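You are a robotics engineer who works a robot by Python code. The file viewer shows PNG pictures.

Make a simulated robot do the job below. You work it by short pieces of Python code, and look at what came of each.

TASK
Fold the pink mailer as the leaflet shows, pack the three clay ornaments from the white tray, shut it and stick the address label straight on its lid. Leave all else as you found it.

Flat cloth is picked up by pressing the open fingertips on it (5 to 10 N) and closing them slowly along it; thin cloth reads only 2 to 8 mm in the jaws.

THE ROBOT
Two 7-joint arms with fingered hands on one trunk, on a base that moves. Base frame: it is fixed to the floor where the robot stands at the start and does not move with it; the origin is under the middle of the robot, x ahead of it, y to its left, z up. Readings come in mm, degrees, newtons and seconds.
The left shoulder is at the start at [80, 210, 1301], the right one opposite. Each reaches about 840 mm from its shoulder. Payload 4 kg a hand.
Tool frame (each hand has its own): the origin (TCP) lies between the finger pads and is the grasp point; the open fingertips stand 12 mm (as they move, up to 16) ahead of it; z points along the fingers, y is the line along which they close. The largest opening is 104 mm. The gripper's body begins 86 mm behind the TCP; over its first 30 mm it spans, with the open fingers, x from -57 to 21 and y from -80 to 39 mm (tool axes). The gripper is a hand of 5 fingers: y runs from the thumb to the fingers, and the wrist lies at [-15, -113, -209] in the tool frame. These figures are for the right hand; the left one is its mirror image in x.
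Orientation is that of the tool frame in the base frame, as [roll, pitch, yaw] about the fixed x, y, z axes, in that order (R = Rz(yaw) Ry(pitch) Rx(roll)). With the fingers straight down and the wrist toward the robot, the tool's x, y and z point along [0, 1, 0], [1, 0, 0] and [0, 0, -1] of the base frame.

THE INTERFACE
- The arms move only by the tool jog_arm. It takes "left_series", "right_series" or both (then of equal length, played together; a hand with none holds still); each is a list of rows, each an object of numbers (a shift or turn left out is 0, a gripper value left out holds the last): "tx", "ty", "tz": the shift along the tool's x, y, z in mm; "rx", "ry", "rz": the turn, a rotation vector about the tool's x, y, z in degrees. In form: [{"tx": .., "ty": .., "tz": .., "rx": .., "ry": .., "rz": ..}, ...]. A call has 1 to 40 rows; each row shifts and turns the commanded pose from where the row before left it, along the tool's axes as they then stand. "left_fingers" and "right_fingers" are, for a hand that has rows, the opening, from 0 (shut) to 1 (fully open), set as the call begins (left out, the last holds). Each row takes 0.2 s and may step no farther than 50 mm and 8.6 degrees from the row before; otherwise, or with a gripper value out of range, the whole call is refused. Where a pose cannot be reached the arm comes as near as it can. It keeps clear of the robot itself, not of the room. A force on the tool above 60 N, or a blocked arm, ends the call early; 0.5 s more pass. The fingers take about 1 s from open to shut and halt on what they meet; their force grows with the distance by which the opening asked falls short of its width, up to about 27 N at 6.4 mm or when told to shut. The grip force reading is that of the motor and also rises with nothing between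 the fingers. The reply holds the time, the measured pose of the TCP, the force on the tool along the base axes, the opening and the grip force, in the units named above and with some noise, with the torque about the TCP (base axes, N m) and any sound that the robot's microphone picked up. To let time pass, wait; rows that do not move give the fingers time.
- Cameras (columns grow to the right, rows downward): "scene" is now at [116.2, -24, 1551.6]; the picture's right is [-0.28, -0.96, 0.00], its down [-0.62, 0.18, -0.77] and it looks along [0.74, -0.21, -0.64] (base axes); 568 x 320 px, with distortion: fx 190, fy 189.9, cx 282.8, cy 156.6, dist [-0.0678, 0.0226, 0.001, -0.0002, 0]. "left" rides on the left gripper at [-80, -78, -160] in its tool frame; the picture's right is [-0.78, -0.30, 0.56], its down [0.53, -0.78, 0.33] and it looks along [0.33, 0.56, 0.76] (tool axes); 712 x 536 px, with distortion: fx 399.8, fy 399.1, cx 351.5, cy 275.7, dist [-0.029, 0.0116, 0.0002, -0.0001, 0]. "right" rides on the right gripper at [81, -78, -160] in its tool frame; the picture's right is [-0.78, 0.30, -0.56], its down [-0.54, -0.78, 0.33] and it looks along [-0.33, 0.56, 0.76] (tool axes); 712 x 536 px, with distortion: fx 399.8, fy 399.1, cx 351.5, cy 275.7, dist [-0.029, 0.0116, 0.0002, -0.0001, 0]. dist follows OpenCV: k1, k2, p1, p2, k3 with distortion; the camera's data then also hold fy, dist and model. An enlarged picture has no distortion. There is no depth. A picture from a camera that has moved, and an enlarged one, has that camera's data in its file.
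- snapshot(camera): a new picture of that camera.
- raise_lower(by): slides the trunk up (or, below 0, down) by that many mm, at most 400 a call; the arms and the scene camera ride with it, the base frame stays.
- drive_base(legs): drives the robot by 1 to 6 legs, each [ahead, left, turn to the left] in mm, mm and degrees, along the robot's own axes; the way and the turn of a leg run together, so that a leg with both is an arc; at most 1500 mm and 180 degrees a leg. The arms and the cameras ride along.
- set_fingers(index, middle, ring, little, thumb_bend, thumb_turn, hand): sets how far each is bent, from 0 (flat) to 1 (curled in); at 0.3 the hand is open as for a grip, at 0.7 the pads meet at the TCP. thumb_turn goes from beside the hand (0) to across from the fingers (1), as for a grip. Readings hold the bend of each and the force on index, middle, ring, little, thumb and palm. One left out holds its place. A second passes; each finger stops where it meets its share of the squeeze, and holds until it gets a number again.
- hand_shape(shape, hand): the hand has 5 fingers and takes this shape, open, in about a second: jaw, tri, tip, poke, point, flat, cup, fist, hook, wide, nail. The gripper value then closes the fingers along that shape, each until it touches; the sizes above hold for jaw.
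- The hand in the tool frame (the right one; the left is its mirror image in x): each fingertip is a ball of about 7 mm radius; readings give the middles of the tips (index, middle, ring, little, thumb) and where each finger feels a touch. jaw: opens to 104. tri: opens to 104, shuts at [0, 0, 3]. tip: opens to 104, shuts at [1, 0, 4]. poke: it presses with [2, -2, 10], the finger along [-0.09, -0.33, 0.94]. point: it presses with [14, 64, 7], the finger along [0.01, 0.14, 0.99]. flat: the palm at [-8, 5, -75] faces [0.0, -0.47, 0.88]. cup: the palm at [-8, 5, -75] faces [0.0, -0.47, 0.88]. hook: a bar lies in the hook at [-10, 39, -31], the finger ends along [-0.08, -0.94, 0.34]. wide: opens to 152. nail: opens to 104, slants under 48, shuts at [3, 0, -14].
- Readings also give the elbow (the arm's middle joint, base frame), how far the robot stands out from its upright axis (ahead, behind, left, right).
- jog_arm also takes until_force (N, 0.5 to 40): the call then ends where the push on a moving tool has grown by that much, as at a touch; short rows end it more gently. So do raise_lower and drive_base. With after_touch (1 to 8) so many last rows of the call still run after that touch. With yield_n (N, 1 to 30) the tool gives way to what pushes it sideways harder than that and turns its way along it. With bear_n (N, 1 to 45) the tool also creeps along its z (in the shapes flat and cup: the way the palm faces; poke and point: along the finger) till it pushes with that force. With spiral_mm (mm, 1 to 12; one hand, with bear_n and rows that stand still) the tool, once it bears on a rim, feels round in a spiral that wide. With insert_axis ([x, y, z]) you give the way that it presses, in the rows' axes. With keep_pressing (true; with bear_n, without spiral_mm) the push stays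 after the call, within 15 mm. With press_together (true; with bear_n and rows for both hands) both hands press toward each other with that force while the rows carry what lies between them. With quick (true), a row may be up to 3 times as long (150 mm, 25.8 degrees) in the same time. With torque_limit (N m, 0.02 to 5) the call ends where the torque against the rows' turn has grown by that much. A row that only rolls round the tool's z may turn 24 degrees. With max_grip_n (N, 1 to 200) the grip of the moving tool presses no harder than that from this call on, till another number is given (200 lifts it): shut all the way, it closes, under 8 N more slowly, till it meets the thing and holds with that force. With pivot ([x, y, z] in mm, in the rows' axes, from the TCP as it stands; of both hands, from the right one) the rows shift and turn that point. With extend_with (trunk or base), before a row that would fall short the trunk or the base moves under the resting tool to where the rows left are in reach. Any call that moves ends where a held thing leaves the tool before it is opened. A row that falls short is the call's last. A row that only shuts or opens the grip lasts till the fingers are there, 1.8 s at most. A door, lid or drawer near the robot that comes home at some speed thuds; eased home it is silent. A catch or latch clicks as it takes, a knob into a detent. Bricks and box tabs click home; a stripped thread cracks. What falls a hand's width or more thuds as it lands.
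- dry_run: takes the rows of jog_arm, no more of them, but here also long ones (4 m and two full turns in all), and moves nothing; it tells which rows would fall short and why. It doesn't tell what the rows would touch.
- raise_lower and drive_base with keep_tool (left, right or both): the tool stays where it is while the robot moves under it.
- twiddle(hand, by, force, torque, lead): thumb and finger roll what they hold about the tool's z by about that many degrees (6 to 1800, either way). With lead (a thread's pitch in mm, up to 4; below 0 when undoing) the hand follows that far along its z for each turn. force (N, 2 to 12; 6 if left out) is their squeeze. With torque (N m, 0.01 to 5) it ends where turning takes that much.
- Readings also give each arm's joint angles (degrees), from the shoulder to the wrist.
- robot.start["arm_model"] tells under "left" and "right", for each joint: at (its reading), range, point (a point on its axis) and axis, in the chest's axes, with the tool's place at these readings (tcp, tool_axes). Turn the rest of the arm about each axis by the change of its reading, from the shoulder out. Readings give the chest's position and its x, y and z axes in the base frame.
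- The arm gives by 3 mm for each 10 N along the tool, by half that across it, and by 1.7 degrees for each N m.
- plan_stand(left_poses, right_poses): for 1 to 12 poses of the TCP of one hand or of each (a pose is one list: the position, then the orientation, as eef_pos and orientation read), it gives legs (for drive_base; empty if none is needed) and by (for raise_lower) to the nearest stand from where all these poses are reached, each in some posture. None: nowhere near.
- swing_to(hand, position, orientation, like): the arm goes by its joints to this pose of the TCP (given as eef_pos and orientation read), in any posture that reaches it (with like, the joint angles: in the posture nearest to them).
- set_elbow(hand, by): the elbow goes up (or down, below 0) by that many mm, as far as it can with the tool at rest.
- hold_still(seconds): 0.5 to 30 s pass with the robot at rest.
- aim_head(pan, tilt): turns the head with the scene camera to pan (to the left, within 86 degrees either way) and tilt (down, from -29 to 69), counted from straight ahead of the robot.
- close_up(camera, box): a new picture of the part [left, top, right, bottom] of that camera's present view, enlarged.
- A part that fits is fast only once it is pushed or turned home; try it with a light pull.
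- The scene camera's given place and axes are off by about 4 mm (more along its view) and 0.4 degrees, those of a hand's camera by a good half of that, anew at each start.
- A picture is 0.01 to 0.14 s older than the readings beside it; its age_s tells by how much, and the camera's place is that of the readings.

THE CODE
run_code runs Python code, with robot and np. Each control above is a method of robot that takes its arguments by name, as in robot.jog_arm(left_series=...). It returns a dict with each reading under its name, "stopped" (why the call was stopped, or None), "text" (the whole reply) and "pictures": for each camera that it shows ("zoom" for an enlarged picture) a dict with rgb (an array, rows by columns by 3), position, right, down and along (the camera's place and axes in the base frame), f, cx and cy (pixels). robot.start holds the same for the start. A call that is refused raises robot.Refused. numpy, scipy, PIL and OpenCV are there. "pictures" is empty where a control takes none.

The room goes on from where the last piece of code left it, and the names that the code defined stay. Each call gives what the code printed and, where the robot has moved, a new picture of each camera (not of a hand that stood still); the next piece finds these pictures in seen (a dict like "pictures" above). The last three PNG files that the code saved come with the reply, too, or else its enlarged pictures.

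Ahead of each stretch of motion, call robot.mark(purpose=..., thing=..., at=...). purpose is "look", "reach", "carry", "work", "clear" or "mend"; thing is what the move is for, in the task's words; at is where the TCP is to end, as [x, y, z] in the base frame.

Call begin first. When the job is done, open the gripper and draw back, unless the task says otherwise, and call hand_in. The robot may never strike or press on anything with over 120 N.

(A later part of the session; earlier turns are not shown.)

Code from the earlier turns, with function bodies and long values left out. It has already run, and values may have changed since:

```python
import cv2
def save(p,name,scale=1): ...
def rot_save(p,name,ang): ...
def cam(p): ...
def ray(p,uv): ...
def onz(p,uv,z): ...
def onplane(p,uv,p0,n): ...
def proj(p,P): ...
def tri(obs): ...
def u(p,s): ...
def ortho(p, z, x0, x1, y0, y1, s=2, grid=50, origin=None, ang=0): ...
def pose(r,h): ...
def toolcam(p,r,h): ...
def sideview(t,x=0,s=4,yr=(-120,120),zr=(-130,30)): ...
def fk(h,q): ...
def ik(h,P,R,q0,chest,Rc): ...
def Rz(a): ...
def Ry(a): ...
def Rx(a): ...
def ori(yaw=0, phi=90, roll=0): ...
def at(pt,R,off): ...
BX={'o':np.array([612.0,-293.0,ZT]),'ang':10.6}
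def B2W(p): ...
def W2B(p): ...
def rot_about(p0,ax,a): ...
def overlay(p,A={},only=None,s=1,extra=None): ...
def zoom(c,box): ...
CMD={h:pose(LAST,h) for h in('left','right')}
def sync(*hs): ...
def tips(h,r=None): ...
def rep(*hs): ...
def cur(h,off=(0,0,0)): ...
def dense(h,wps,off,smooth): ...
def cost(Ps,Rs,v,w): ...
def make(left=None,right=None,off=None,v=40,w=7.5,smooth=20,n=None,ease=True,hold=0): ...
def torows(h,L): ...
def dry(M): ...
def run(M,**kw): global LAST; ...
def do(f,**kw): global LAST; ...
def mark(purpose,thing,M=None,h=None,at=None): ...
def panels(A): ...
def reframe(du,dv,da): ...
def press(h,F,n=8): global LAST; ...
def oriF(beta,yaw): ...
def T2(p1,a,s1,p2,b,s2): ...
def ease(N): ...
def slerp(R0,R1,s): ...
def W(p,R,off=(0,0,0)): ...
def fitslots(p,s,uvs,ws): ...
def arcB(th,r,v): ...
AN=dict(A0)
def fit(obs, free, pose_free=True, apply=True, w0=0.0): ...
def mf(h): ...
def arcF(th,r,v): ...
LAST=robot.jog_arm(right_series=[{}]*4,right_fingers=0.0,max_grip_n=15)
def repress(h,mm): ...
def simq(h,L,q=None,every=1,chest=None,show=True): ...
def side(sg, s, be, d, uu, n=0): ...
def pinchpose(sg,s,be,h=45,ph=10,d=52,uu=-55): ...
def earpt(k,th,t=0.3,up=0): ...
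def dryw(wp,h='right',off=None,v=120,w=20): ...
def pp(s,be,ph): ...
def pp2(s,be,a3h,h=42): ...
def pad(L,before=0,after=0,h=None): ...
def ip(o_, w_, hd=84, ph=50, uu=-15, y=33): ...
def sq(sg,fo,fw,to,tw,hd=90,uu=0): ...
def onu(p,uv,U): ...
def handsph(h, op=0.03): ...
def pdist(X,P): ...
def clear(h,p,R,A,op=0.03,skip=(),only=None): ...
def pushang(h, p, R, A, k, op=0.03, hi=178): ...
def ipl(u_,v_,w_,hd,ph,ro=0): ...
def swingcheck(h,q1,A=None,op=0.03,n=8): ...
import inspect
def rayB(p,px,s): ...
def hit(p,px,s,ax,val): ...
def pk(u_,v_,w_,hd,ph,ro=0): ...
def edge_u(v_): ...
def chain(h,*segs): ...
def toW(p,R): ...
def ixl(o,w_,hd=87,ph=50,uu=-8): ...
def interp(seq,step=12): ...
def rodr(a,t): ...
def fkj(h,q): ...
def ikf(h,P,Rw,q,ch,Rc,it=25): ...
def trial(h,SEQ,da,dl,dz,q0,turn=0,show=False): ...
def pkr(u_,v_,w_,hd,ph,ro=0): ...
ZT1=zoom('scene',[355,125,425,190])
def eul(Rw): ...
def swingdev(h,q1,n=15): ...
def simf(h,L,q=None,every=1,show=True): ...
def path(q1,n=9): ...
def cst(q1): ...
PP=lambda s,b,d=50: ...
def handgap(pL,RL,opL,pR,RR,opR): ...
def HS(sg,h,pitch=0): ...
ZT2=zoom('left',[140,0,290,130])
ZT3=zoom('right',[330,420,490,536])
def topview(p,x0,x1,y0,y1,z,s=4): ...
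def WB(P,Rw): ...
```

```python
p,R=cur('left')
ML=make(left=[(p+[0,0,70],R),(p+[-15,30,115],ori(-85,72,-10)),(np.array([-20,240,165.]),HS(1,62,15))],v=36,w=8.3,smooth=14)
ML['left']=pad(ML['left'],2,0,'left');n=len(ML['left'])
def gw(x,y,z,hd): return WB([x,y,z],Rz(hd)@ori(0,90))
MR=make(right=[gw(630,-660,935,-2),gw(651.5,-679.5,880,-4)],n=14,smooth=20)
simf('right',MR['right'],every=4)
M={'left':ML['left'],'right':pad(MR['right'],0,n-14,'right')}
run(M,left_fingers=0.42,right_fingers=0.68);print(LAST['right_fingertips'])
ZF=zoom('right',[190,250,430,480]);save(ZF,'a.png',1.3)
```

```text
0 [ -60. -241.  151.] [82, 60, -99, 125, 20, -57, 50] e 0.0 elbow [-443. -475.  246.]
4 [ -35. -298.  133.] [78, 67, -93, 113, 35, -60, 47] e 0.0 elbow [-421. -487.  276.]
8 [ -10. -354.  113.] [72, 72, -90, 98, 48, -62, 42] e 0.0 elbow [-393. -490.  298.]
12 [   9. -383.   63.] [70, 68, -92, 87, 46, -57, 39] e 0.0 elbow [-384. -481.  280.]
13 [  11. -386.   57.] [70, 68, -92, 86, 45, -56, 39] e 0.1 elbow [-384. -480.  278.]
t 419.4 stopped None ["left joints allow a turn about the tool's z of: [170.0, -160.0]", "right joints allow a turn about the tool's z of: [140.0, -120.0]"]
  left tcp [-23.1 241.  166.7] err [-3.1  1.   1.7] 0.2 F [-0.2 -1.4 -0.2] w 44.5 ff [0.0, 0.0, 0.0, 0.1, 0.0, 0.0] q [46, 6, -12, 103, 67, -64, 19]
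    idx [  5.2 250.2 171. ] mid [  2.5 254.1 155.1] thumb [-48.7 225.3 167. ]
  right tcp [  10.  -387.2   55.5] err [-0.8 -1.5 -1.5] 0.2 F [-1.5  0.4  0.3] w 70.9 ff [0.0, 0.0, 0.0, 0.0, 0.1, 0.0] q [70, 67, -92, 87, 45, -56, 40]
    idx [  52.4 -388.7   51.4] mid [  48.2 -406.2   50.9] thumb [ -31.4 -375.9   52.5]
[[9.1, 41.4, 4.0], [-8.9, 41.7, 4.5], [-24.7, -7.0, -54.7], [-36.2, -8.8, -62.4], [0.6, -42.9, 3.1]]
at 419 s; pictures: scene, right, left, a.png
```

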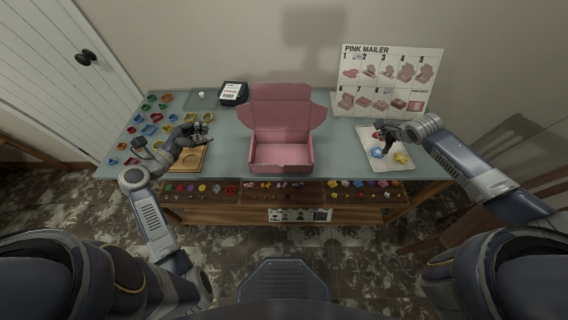

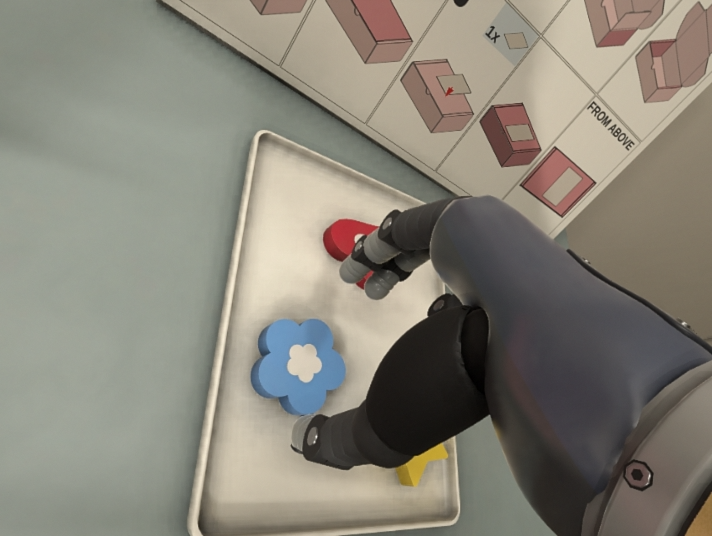

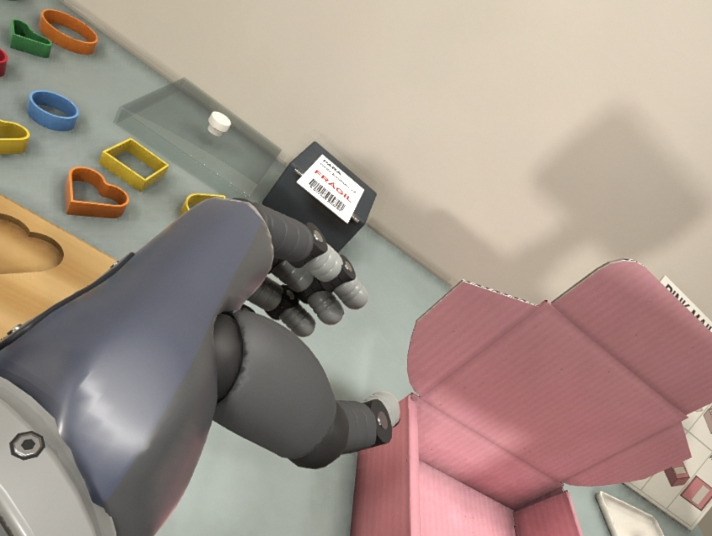

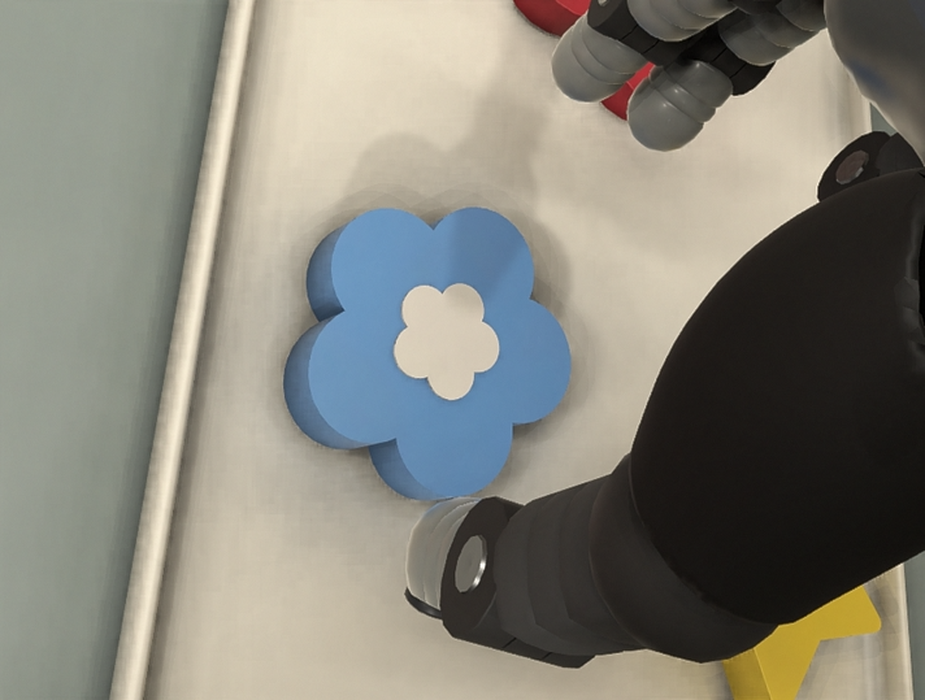

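```python
print(onz(ZF,u((446,337),1.3),840.5),[onz(ZF,u(px,1.3),840).round(1) for px in((396,440),(343,309),(434,228),(531,299),(513,424))])
print(tri([(ZT1,u((394,283),1.6)),(ZF,u((446,337),1.3))]))
zl=zoom('right',[390,40,630,220]);save(zl,'a.png',1.6)
zc=zoom('scene',[225,75,345,185]);save(overlay(zc,AN,s=2.4,only=['f','b','lid','wl','wr','sl','sr','tuck']),'c.png')
ZH=zoom('scene',[350,112,425,178]);save(ZH,'b.png',2)
```

```text
[ 651.1 -677.9  840.5] [array([ 630.9, -675.3,  840. ]), array([ 647.9, -658. ,  840. ]), array([ 669.3, -668.9,  840. ]), array([ 665.4, -692.6,  840. ]), array([ 641.8, -696.3,  840. ])]
(array([ 650.3, -678.4,  842.4]), [1.2, 1.2])
at 419 s; pictures: a.png, c.png, b.png
```

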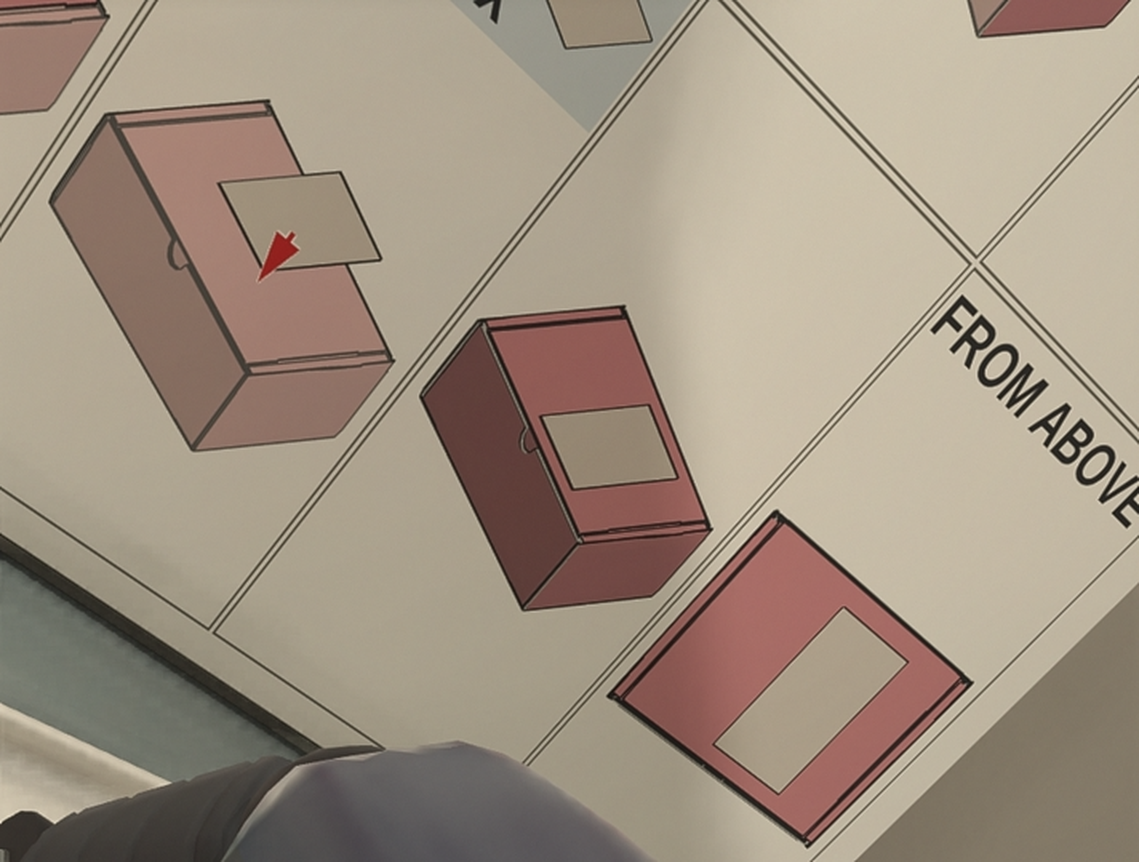

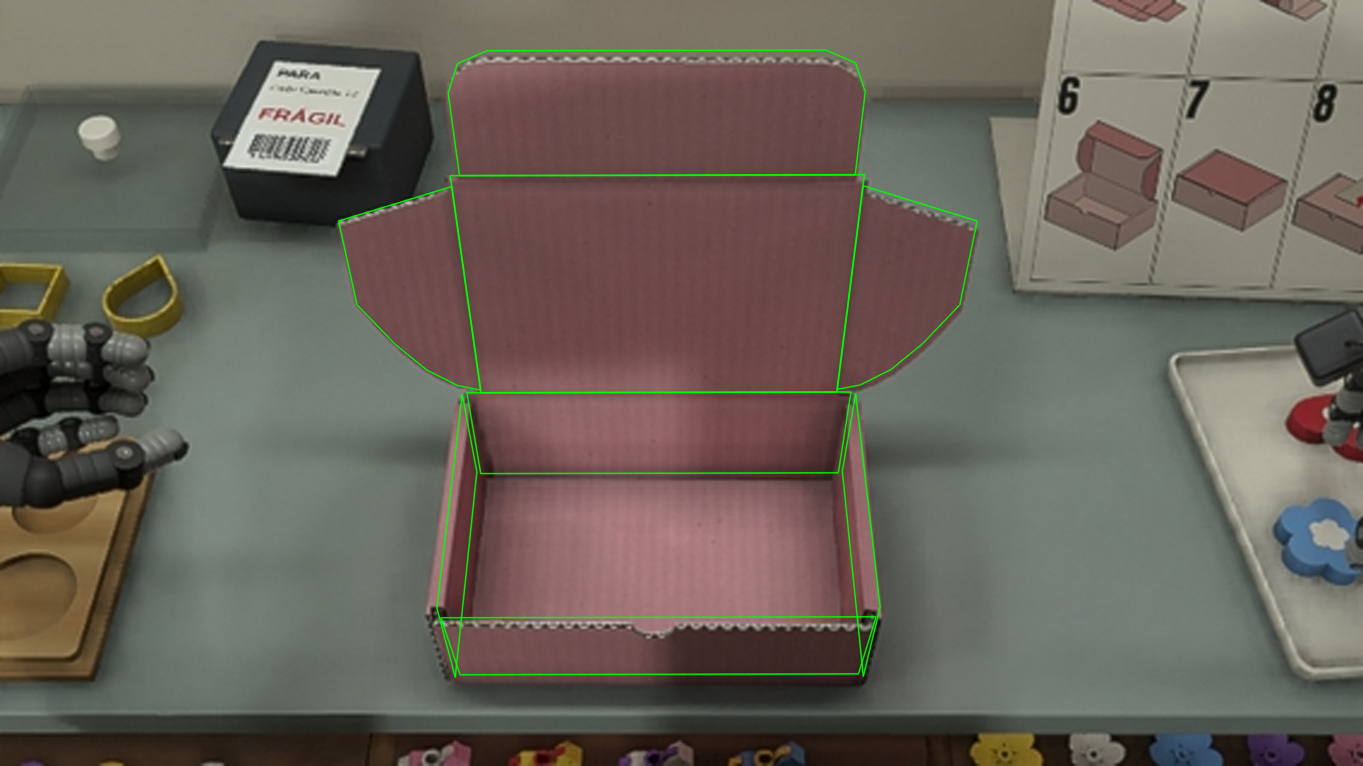

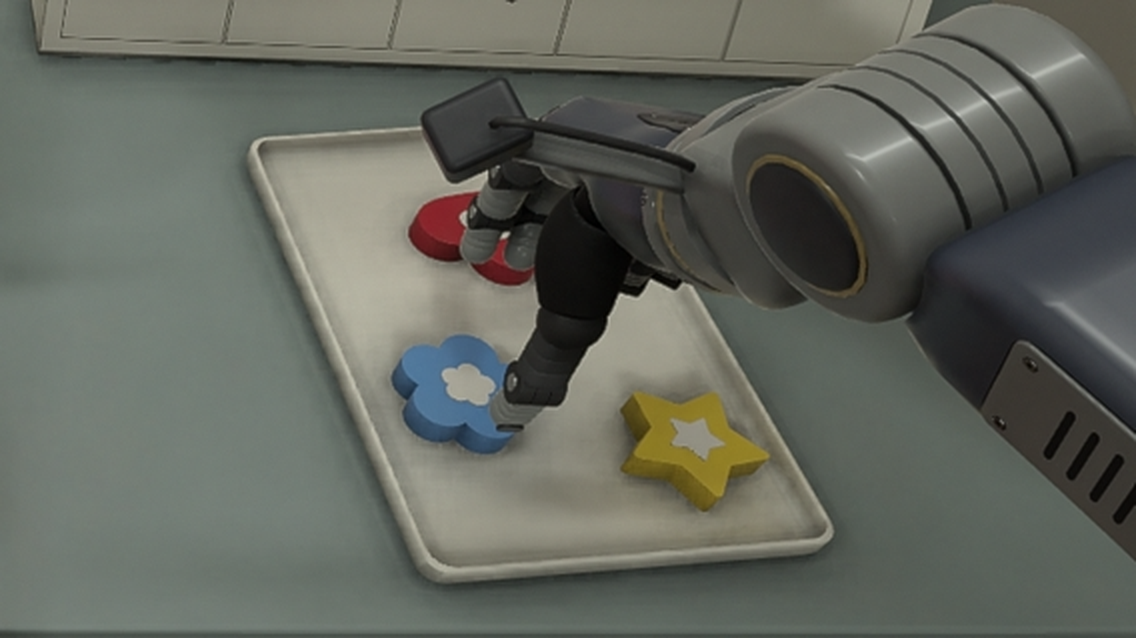

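```python
reframe(-3.5,0,-0.3)
M=make(right=[gw(652.3,-677,858,-7),gw(652.3,-677,839.5,-7)],v=14,smooth=5)
mark('reach','blue flower ornament',M)
run(M)
run({'right':[CMD['right']]},right_fingers=0.0,max_grip_n=10);print(LAST['right_touch'],LAST['right_fingertips'],LAST['right_eef_pos'])
```

```text
t 421.6 stopped None ["right joints allow a turn about the tool's z of: [130.0, -110.0]"]
  right tcp [  17.8 -384.5   15.7] err [ 0.3 -1.2 -0.8] 0.2 F [-0.4 -0.9  0.5] w 70.9 ff [0.0, 0.0, 0.0, 0.1, 0.0, 0.0] q [69, 63, -95, 83, 38, -53, 44]
    idx [  60.1 -387.6   11.8] mid [  55.2 -405.    11.3] thumb [ -23.1 -371.5   12.5]
t 423.1 stopped None ["right joints allow a turn about the tool's z of: [130.0, -110.0]"]
  right tcp [  17.9 -384.1   15.5] err [ 0.4 -0.8 -1. ] 0.2 F [-0.2  1.3 -0.7] w 43.9 ff [0.3, 0.0, 0.0, 0.0, 0.1, 0.1] q [69, 63, -95, 83, 38, -53, 44]
    idx [  41.3 -381.7   11.4] mid [  43.8 -401.2   10.7] thumb [ -14.6 -374.3   12.9]
Traceback (most recent call last):
  File "code248", line 6, in <module>
    run({'right':[CMD['right']]},right_fingers=0.0,max_grip_n=10);print(LAST['right_touch'],LAST['right_fingertips'],LAST['right_eef_pos'])
                                                                        ~~~~^^^^^^^^^^^^^^^
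KeyError: 'right_touch'
at 423 s; pictures: scene, right
```

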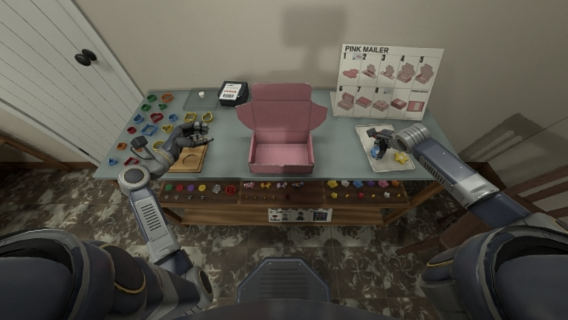

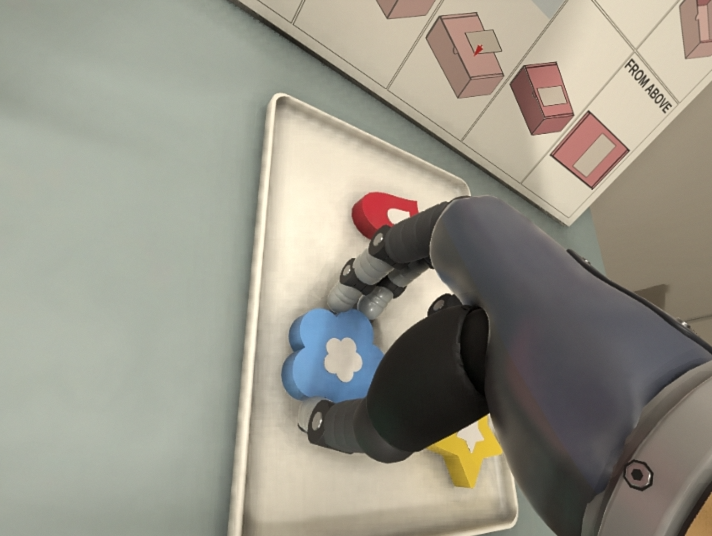

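```python
run({'right':[CMD['right']]*2});print(LAST.get('right_touch'),LAST['right_fingertips'],LAST['right_finger_force'])
ZF=zoom('right',[260,260,420,440]);save(ZF,'a.png',1.3)
```

```text
t 424.0 stopped None ["right joints allow a turn about the tool's z of: [130.0, -110.0]"]
  right tcp [  17.9 -384.2   15.6] err [ 0.4 -0.9 -0.9] 0.2 F [0.1 0.9 1. ] w 36.5 ff [5.2, 4.4, 0.0, 0.0, 9.2, 0.0] q [69, 63, -95, 83, 38, -53, 44]
    idx [  37.5 -380.6   11.8] mid [  40.6 -399.5   11.2] thumb [ -12.6 -374.7   13.2]
[[8.8, 13.4, 3.8], [-9.0, 22.7, 4.1], None, None, [1.0, -26.9, 3.2]] [[9.0, 17.8, 3.8], [-8.2, 26.2, 4.4], [-25.6, -6.7, -58.9], [-35.8, -7.5, -66.7], [0.3, -31.9, 2.3]] 6.7
at 424 s; pictures: scene, right, a.png
```

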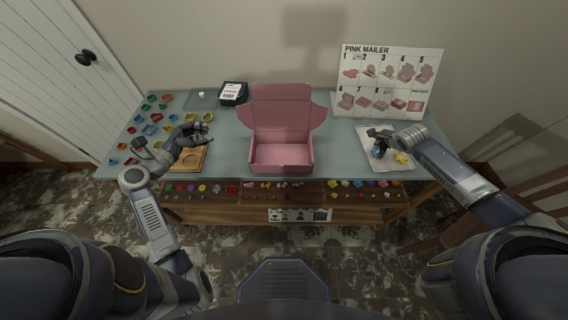

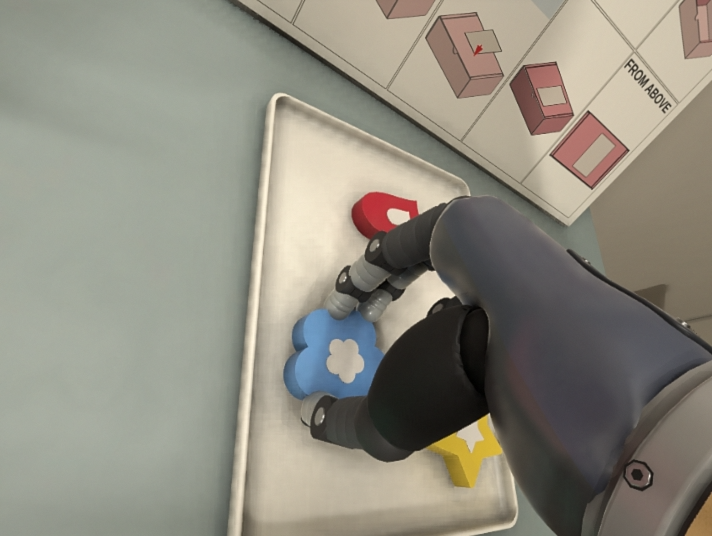

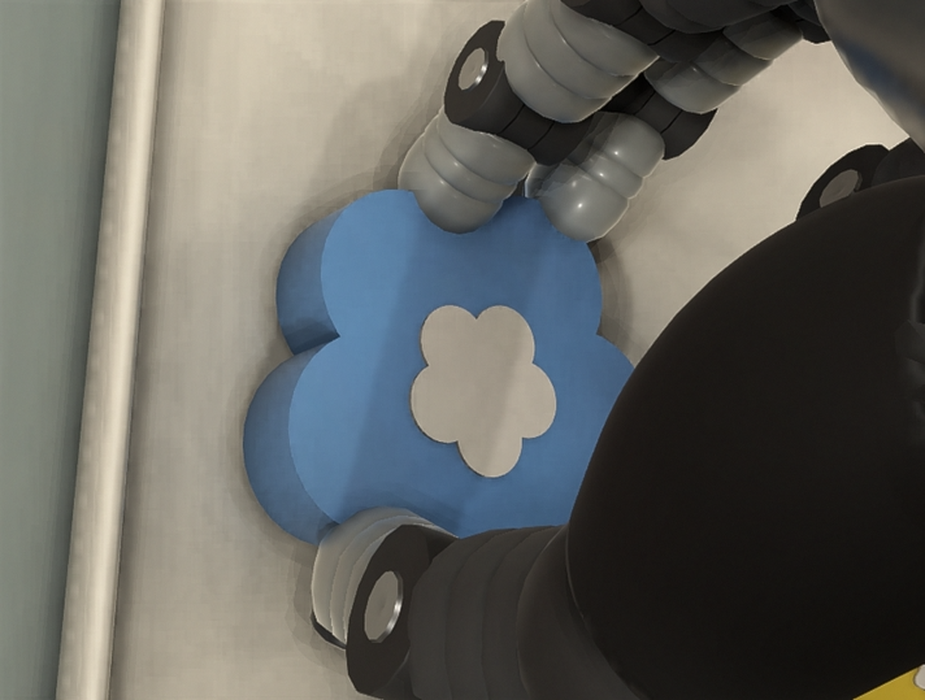

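```python
p,R=cur('right')
M=make(right=[(p+[0,0,45],R),(np.array([2,-250,120.]),ori(-10,90)),(np.array([0,-20,122.]),ori(0,90)),(np.array([3,64,105.]),ori(0,90)),(np.array([4,66,20.]),ori(0,90))],v=38,smooth=22)
Q=simf('right',M['right'],show=False)
for (P,Rw),q in list(zip(M['right'],Q))[::2]+[(M['right'][-1],Q[-1])]:
    print(W2B(P).round(0),q.round().astype(int).tolist(),sorted(clear('right',W2B(P),Rz(BX['ang']).T@Rw,AN,0.4).items(),key=lambda x:x[1][0])[:2],handgap(*cur('left'),.42,W2B(P),Rz(BX['ang']).T@Rw,.4))
mark('carry','blue flower ornament',M)
run(M)
p,R=cur('right');run(make(right=[(p+[0,0,-7],R)],n=3,smooth=0),until_force=2)
ZF=zoom('right',[160,200,480,480]);save(ZF,'a.png',1.3)
```

```text
[  18. -383.   37.] [69, 65, -93, 85, 40, -56, 44] [('table', (26.2, 0)), ('wr', (148.4, 53))] (477, (32, 53))
[  12. -335.   83.] [66, 69, -91, 93, 42, -64, 48] [('table', (72.4, 0)), ('wr', (142.4, 53))] (437, (32, 53))
[   4. -268.  112.] [59, 71, -89, 100, 41, -72, 55] [('table', (101.7, 0)), ('wr', (104.3, 4))] (383, (32, 53))
[   2. -195.  120.] [49, 71, -88, 101, 40, -77, 61] [('wr', (40.4, 4)), ('sr', (83.7, 32))] (321, (32, 53))
[   1. -122.  121.] [36, 71, -87, 99, 38, -81, 67] [('wr', (27.6, 4)), ('lid', (31.5, 4))] (259, (32, 53))
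[  0. -49. 122.] [23, 72, -86, 94, 37, -83, 71] [('lid', (28.3, 4)), ('wr', (31.3, 28))] (200, (32, 53))
[  2.  24. 113.] [10, 72, -85, 85, 36, -83, 75] [('lid', (26.1, 4)), ('b', (51.5, 0))] (140, (34, 53))
[ 3. 65. 66.] [2, 69, -87, 75, 32, -78, 78] [('lid', (19.0, 4)), ('b', (24.2, 2))] (79, (34, 53))
[ 4. 66. 20.] [1, 64, -90, 71, 29, -73, 80] [('base', (7.0, 0)), ('table', (9.5, 0))] (55, (32, 53))
[ 4. 66. 20.] [1, 64, -90, 71, 29, -73, 80] [('base', (7.0, 0)), ('table', (9.5, 0))] (55, (32, 53))
t 428.4 stopped None ["right joints allow a turn about the tool's z of: [80.0, -120.0]"]
  right tcp [ 5.  65.8 19.8] err [ 1.  -0.2 -0.2] 0.2 F [ 0.4  0.3 -0.2] w 35.7 ff [4.8, 3.1, 0.0, 0.1, 7.7, 0.0] q [1, 63, -89, 71, 28, -73, 80]
    idx [22.  74.2 15.1] mid [31.5 57.8 15.9] thumb [-26.9  66.2  17.5]
t 429.7 stopped stopped in row 3 (right hand): the force on the tool changed by as much as was asked; the commanded pose now lies on the row's line, as far along as the tool got ["right joints allow a turn about the tool's z of: [80.0, -120.0]", "stopped in row 3 (right hand): the force on the tool changed by as much as was asked; the commanded pose now lies on the row's line, as far along as the tool got"]
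  right tcp [ 3.7 66.3 14.4] err [0. 0. 0.] 0.0 F [ 0.5 -0.8  0.4] w 35.8 ff [5.4, 3.4, 0.0, 0.1, 8.6, 0.0] q [1, 64, -90, 71, 28, -73, 80]
    idx [20.6 74.8  9.7] mid [30.1 57.3  9.8] thumb [-27.8  66.8  11. ]
at 430 s; pictures: scene, right, a.png
```

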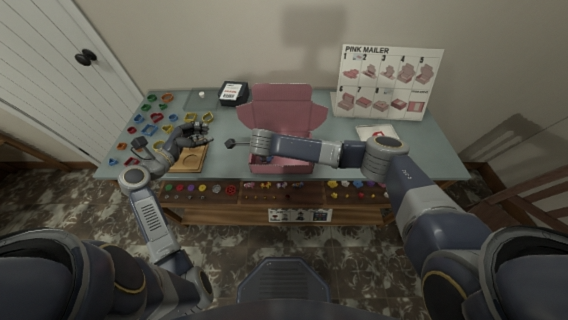

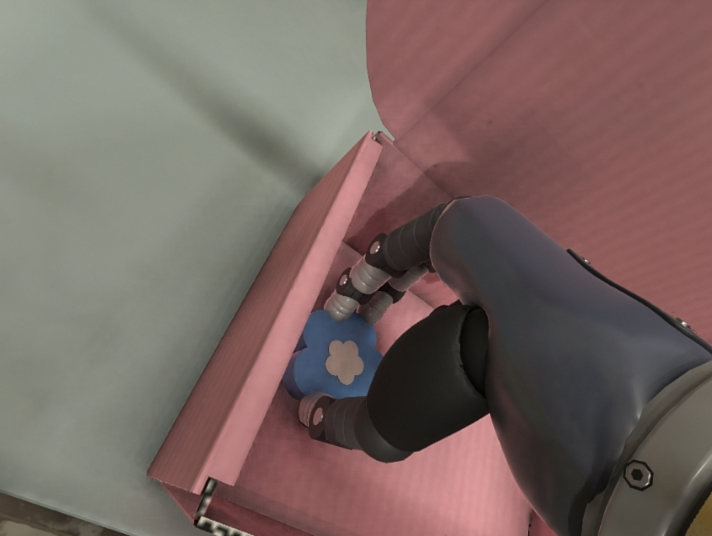

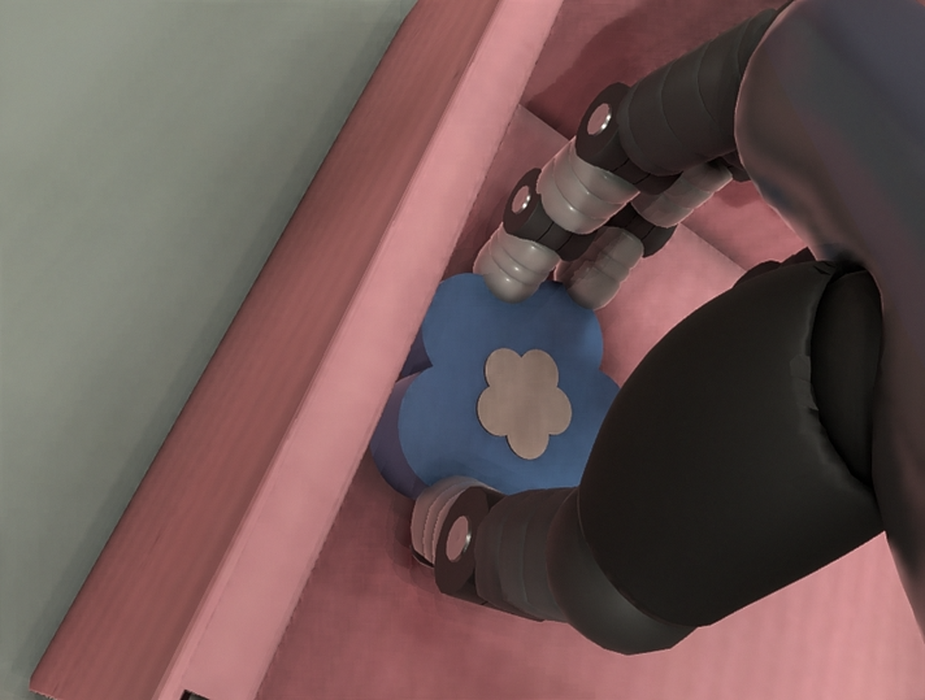

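```python
sync('left')
print(onz(ZH,u((696,437),2),840.5),onz(ZT3,u((846,682),1.5),840.5),[onz(ZH,u(px,2),840).round(1) for px in((636,391),(717,392),(769,454),(716,497),(633,459))])
p,R=cur('right')
M=make(right=[(p+[-1,-1,85],R),(np.array([-3,-20,118.]),ori(3,90)),(np.array([0,-230,118.]),ori(15,90)),gw(636,-750,915,42),gw(640,-767.5,880,46)],v=44,smooth=22)
M['right']=pad(M['right'],2,0,'right')
Q=simf('right',M['right'],every=4)
mark('clear','blue flower ornament',at=M['right'][5][0])
run({'right':M['right'][:6]},right_fingers=0.62)
mark('reach','yellow star ornament',M)
run({'right':M['right'][6:]},right_fingers=0.64)
ZS=zoom('right',[190,250,430,480]);save(ZS,'a.png',1.3)
```

```text
[ 640.2 -770.1  840.5] [ 638.  -766.3  840.5] [array([ 660.9, -749.9,  840. ]), array([ 666.4, -783.4,  840. ]), array([ 636.9, -798.4,  840. ]), array([ 611. , -772.9,  840. ]), array([ 624.5, -742.9,  840. ])]
0 [ 4. 66. 14.] [1, 63, -90, 70, 28, -72, 80] e 0.0 elbow [-187. -237.  259.]
4 [  1.  35. 106.] [8, 71, -85, 83, 35, -82, 75] e 0.0 elbow [-178. -275.  294.]
8 [  -1. -135.  118.] [44, 71, -88, 100, 44, -70, 49] e 0.0 elbow [-265. -425.  294.]
12 [  -4. -307.  109.] [70, 73, -89, 92, 72, -54, 1] e 0.1 elbow [-376. -491.  305.]
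16 [ -11. -462.   72.] [73, 70, -82, 61, 99, -63, -55] e 0.1 elbow [-392. -490.  290.]
17 [ -10. -470.   57.] [72, 69, -82, 57, 100, -64, -61] e 0.0 elbow [-386. -486.  284.]
t 432.2 stopped None ["right joints allow a turn about the tool's z of: [120.0, -160.0]"]
  right tcp [ -0.7  -8.2 115.4] err [ 1.4 -1.4  0.5] 0.1 F [-0.2  0.1  0.3] w 64.6 ff [0.0, 0.1, 0.0, 0.1, 0.1, 0.1] q [17, 70, -84, 90, 36, -82, 70]
    idx [ 38.    1.1 112. ] mid [ 39.7 -14.1 111.4] thumb [-40.8  -9.7 112. ]
t 435.7 stopped None ["right joints allow a turn about the tool's z of: [190.0, -50.0]"]
  right tcp [  -8.1 -472.2   57.4] err [ 2.1 -1.9  0.4] 0.2 F [-0.2  0.6 -0.7] w 66.5 ff [0.0, 0.0, 0.1, 0.1, 0.0, 0.0] q [72, 68, -79, 57, 97, -66, -60]
    idx [  19.1 -441.7   53. ] mid [  28.1 -455.4   53.5] thumb [ -40.9 -496.4   54.4]
at 436 s; pictures: scene, right, a.png
```

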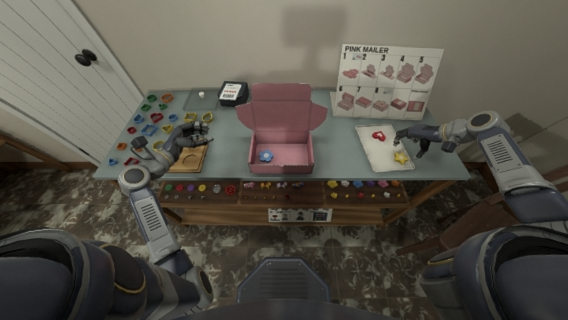

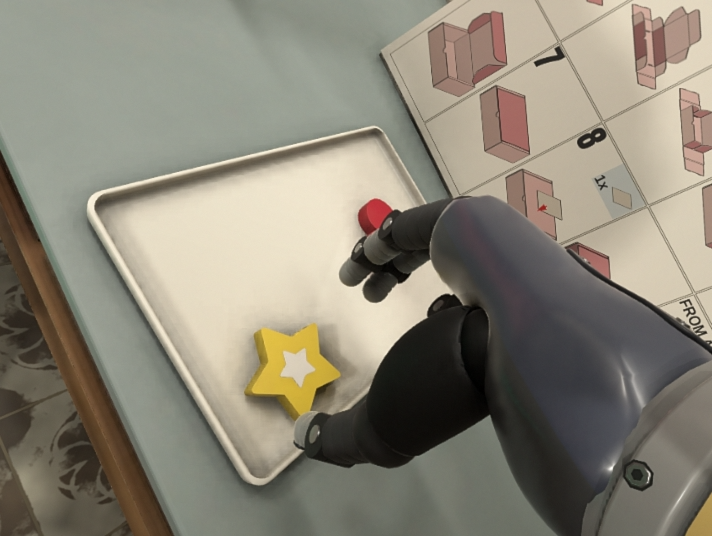

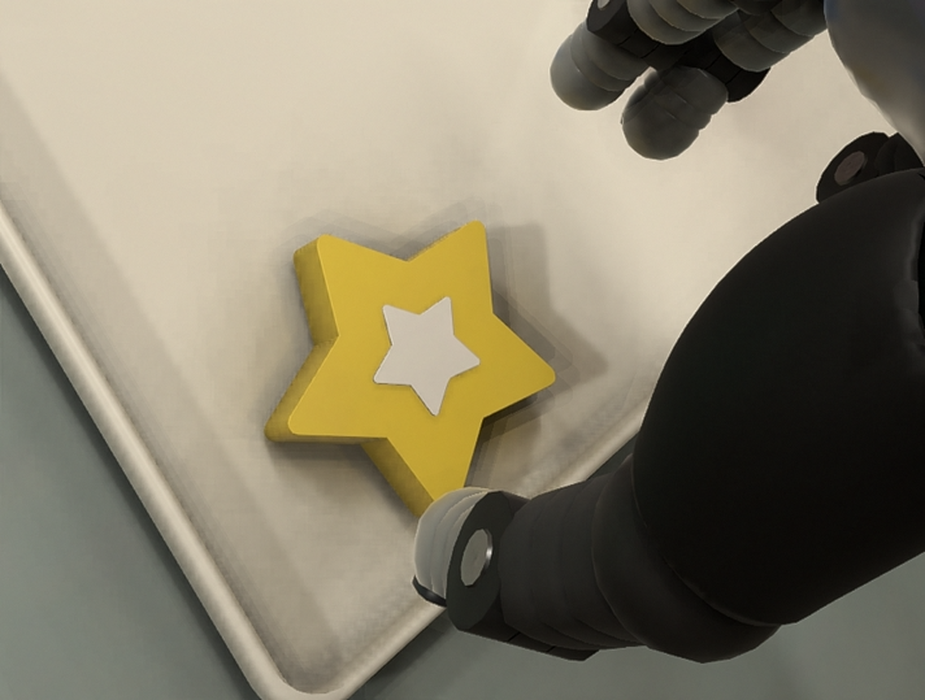

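```python
c=onz(ZS,u((424,351),1.3),840.5);tp=onz(ZS,u((480,222),1.3),840);nt=onz(ZS,u((386,438),1.3),840)
print(c,tp,nt,np.degrees(np.arctan2(*(tp-nt)[1::-1])),LAST['right_eef_pos'],LAST['right_fingertips'],[onz(ZS,u(px,1.3),835.5).round() for px in((300,690),(450,590),(200,560))])
ZH=zoom('scene',[362,120,400,150]);save(topview(ZH,690,800,-750,-640,840.5,7),'b.png')
```

```text
[ 635.5 -767.8  840.5] [ 655.5 -748.   840. ] [ 623.8 -779.7  840. ] 45.01518887574968 [642.4, -769.0, 880.4] [[8.6, 39.9, 4.3], [-7.8, 39.1, 3.7], [-25.0, -6.4, -55.2], [-37.0, -8.2, -61.5], [-0.1, -40.8, 3.1]] [array([ 599., -812.,  836.]), array([ 629., -808.,  836.]), array([ 590., -787.,  836.])]
at 436 s; pictures: b.png
```

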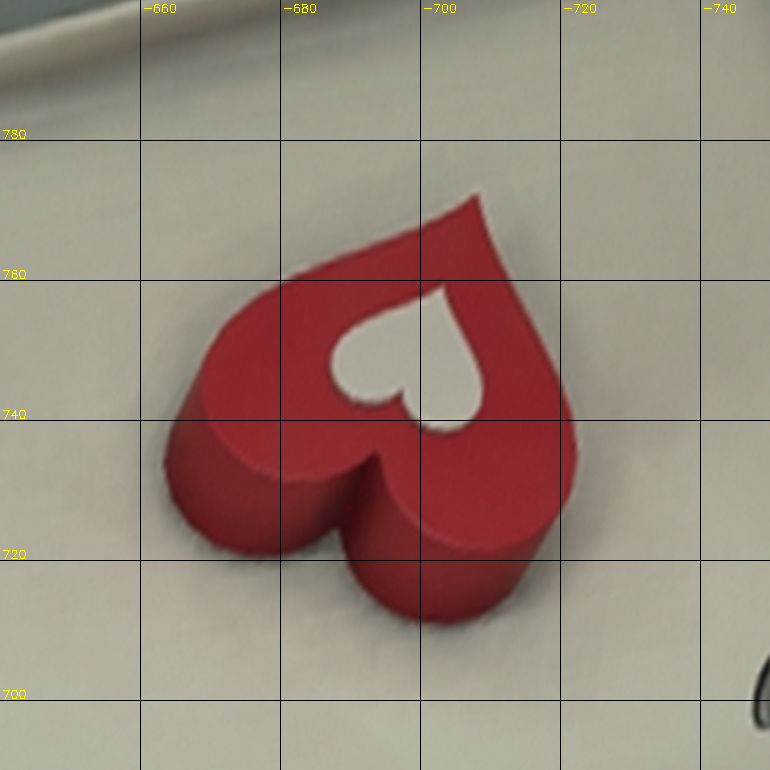

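```python
M=make(right=[gw(634.3,-766,862,45),gw(634.3,-766,838.8,45)],v=14,smooth=5)
mark('reach','yellow star ornament',M)
run(M,right_fingers=0.59)
run({'right':[CMD['right']]*6},right_fingers=0.0,max_grip_n=10);print(LAST.get('right_touch'),LAST['right_fingertips'],LAST['right_eef_pos'])
ZF=zoom('right',[260,260,420,440]);save(ZF,'a.png',1.3)
```

```text
t 437.0 stopped None ["right joints allow a turn about the tool's z of: [190.0, -50.0]"]
  right tcp [ -13.7 -467.8   17. ] err [1.8 0.1 1.2] 0.2 F [ 0.7 -0.6  1.3] w 61.2 ff [0.0, 0.0, 0.0, 0.0, 0.1, 0.1] q [72, 63, -79, 56, 95, -63, -62]
    idx [  12.  -439.4   13.1] mid [  22.2 -453.3   13.7] thumb [ -45.1 -490.5   14. ]
t 439.3 stopped None ["right joints allow a turn about the tool's z of: [190.0, -50.0]"]
  right tcp [ -13.8 -467.8   17.4] err [1.7 0.1 1.6] 0.2 F [-0.4 -0.  -0.1] w 33.4 ff [1.6, 0.7, 0.0, 0.0, 2.2, 0.1] q [72, 63, -79, 56, 95, -63, -62]
    idx [  -8.  -453.1   13.6] mid [  13.9 -459.6   13.9] thumb [ -39.9 -485.6   14.2]
[[6.2, 7.4, 4.7], [-6.1, 22.0, 5.3], None, None, [2.1, -26.2, 5.9]] [[8.6, 13.2, 3.8], [-9.3, 27.3, 3.5], [-25.0, -6.4, -55.2], [-35.3, -9.1, -61.5], [0.5, -31.6, 3.2]] [636.0, -765.6, 840.4]
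at 439 s; pictures: scene, right, a.png
```

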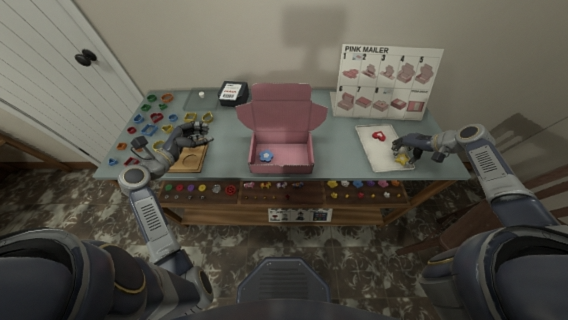

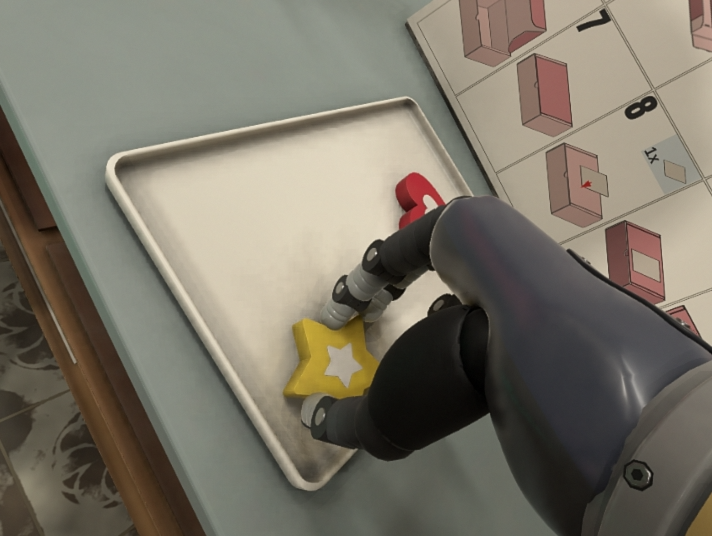

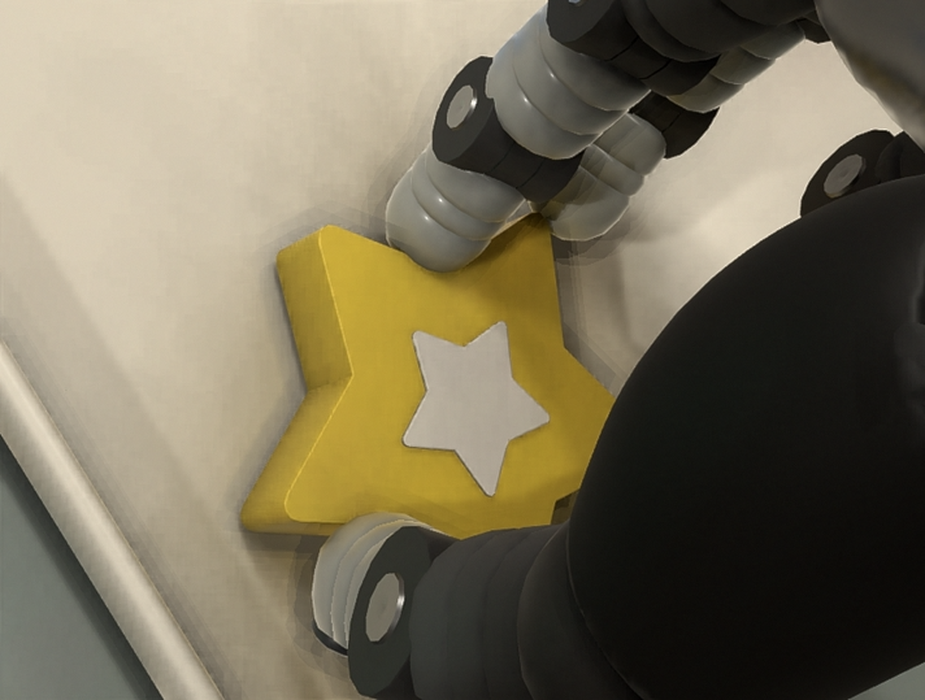

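```python
run({'right':[CMD['right']]*2});print(LAST.get('right_touch'),LAST['right_fingertips'],LAST['right_finger_force'])
ZF=zoom('right',[260,260,420,440]);save(ZF,'a.png',1.3)
```

```text
t 440.2 stopped None ["right joints allow a turn about the tool's z of: [190.0, -50.0]"]
  right tcp [ -13.7 -467.7   17.4] err [1.9 0.2 1.6] 0.2 F [ 0.3 -0.2  0.7] w 31.9 ff [4.5, 3.1, 0.1, 0.0, 7.1, 0.0] q [72, 63, -79, 56, 95, -63, -62]
    idx [  -8.7 -452.7   13.8] mid [  13.4 -459.1   13. ] thumb [ -37.8 -485.3   14.5]
[[8.2, 6.5, 5.0], [-5.4, 21.2, 4.7], None, None, [2.0, -25.7, 5.1]] [[9.3, 12.7, 3.6], [-8.6, 27.0, 4.4], [-24.6, -6.8, -63.1], [-36.0, -6.4, -68.1], [-0.4, -29.9, 2.8]] 6.9
at 440 s; pictures: scene, a.png
```

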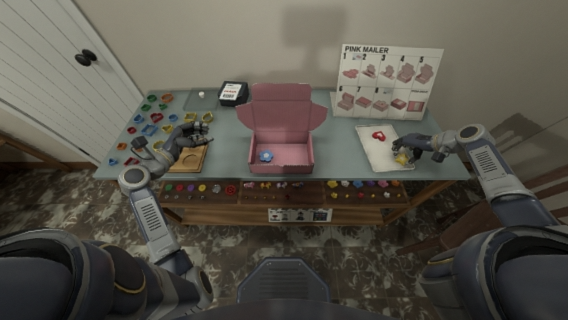

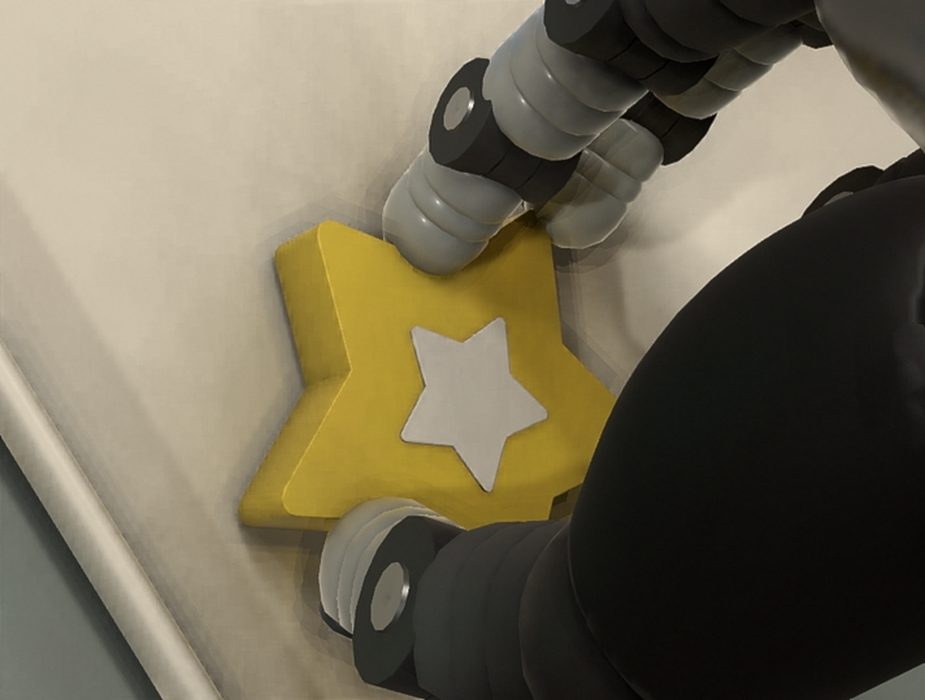

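```python
p,R=cur('right')
M=make(right=[(p+[0,0,45],R),(np.array([-5,-330,120.]),ori(30,90)),(np.array([0,-130,122.]),ori(25,90)),(np.array([4,-58,105.]),ori(25,90)),(np.array([4,-57,22.]),ori(25,90))],v=38,smooth=22)
for (P,Rw) in M['right'][-8:]:
    print(W2B(P).round(0),sorted(clear('right',W2B(P),Rz(BX['ang']).T@Rw,AN,0.4).items(),key=lambda x:x[1][0])[:3])
mark('carry','yellow star ornament',M)
run(M);print(LAST.get('right_touch'))
p,R=cur('right');run(make(right=[(p+[0,0,-9],R)],n=3,smooth=0),until_force=2);sync('left')
ZF=zoom('right',[160,200,480,480]);save(ZF,'a.png',1.3)
```

```text
[  -2. -208.  121.] [('wr', (42.8, 4)), ('sr', (82.9, 0)), ('s1r', (82.9, 0))]
[  -1. -171.  122.] [('wr', (26.3, 20)), ('lid', (54.7, 4)), ('sr', (55.0, 0))]
[  -0. -135.  121.] [('wr', (16.2, 28)), ('lid', (35.1, 12)), ('s1r', (39.1, 0))]
[  2. -99. 115.] [('wr', (13.5, 28)), ('lid', (18.6, 28)), ('s1r', (31.7, 32))]
[  4. -65. 102.] [('lid', (10.1, 28)), ('wr', (16.7, 28)), ('s1r', (31.7, 32))]
[  4. -58.  68.] [('lid', (5.8, 28)), ('b', (16.8, 26)), ('s1r', (16.9, 24))]
[  4. -57.  37.] [('lid', (2.4, 28)), ('b', (5.0, 28)), ('s2r', (15.9, 24))]
[  4. -57.  22.] [('b', (1.1, 28)), ('lid', (2.5, 28)), ('base', (9.0, 0))]
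t 444.6 stopped None ["right joints allow a turn about the tool's z of: [150.0, -120.0]"]
  right tcp [  6.  -56.1  22.1] err [2.  0.9 0.1] 0.3 F [ 1.3  0.6 -0.3] w 16.0 ff [0.1, 0.0, 0.0, 0.0, 0.0, 0.0] q [33, 63, -96, 87, 40, -53, 41]
    idx [  3.3 -48.8  19.1] mid [ 25.3 -56.6  19.8] thumb [ -7.1 -60.7  20.9]
None
t 445.7 stopped stopped in row 2 (right hand): the force on the tool changed by as much as was asked; the commanded pose now lies on the row's line, as far along as the tool got ["right joints allow a turn about the tool's z of: [150.0, -120.0]", "stopped in row 2 (right hand): the force on the tool changed by as much as was asked; the commanded pose now lies on the row's line, as far along as the tool got"]
  right tcp [  4.9 -56.7  24.3] err [0. 0. 0.] 0.0 F [-1.2  0.1  2.6] w 0.0 ff [0.1, 0.0, 0.0, 0.0, 2.8, 0.0] q [33, 63, -96, 87, 40, -54, 41]
    idx [  4.2 -47.   20.3] mid [ 12.7 -62.4  20.5] thumb [ -1.4 -59.8  21.4]
at 446 s; pictures: scene, right, a.png
```

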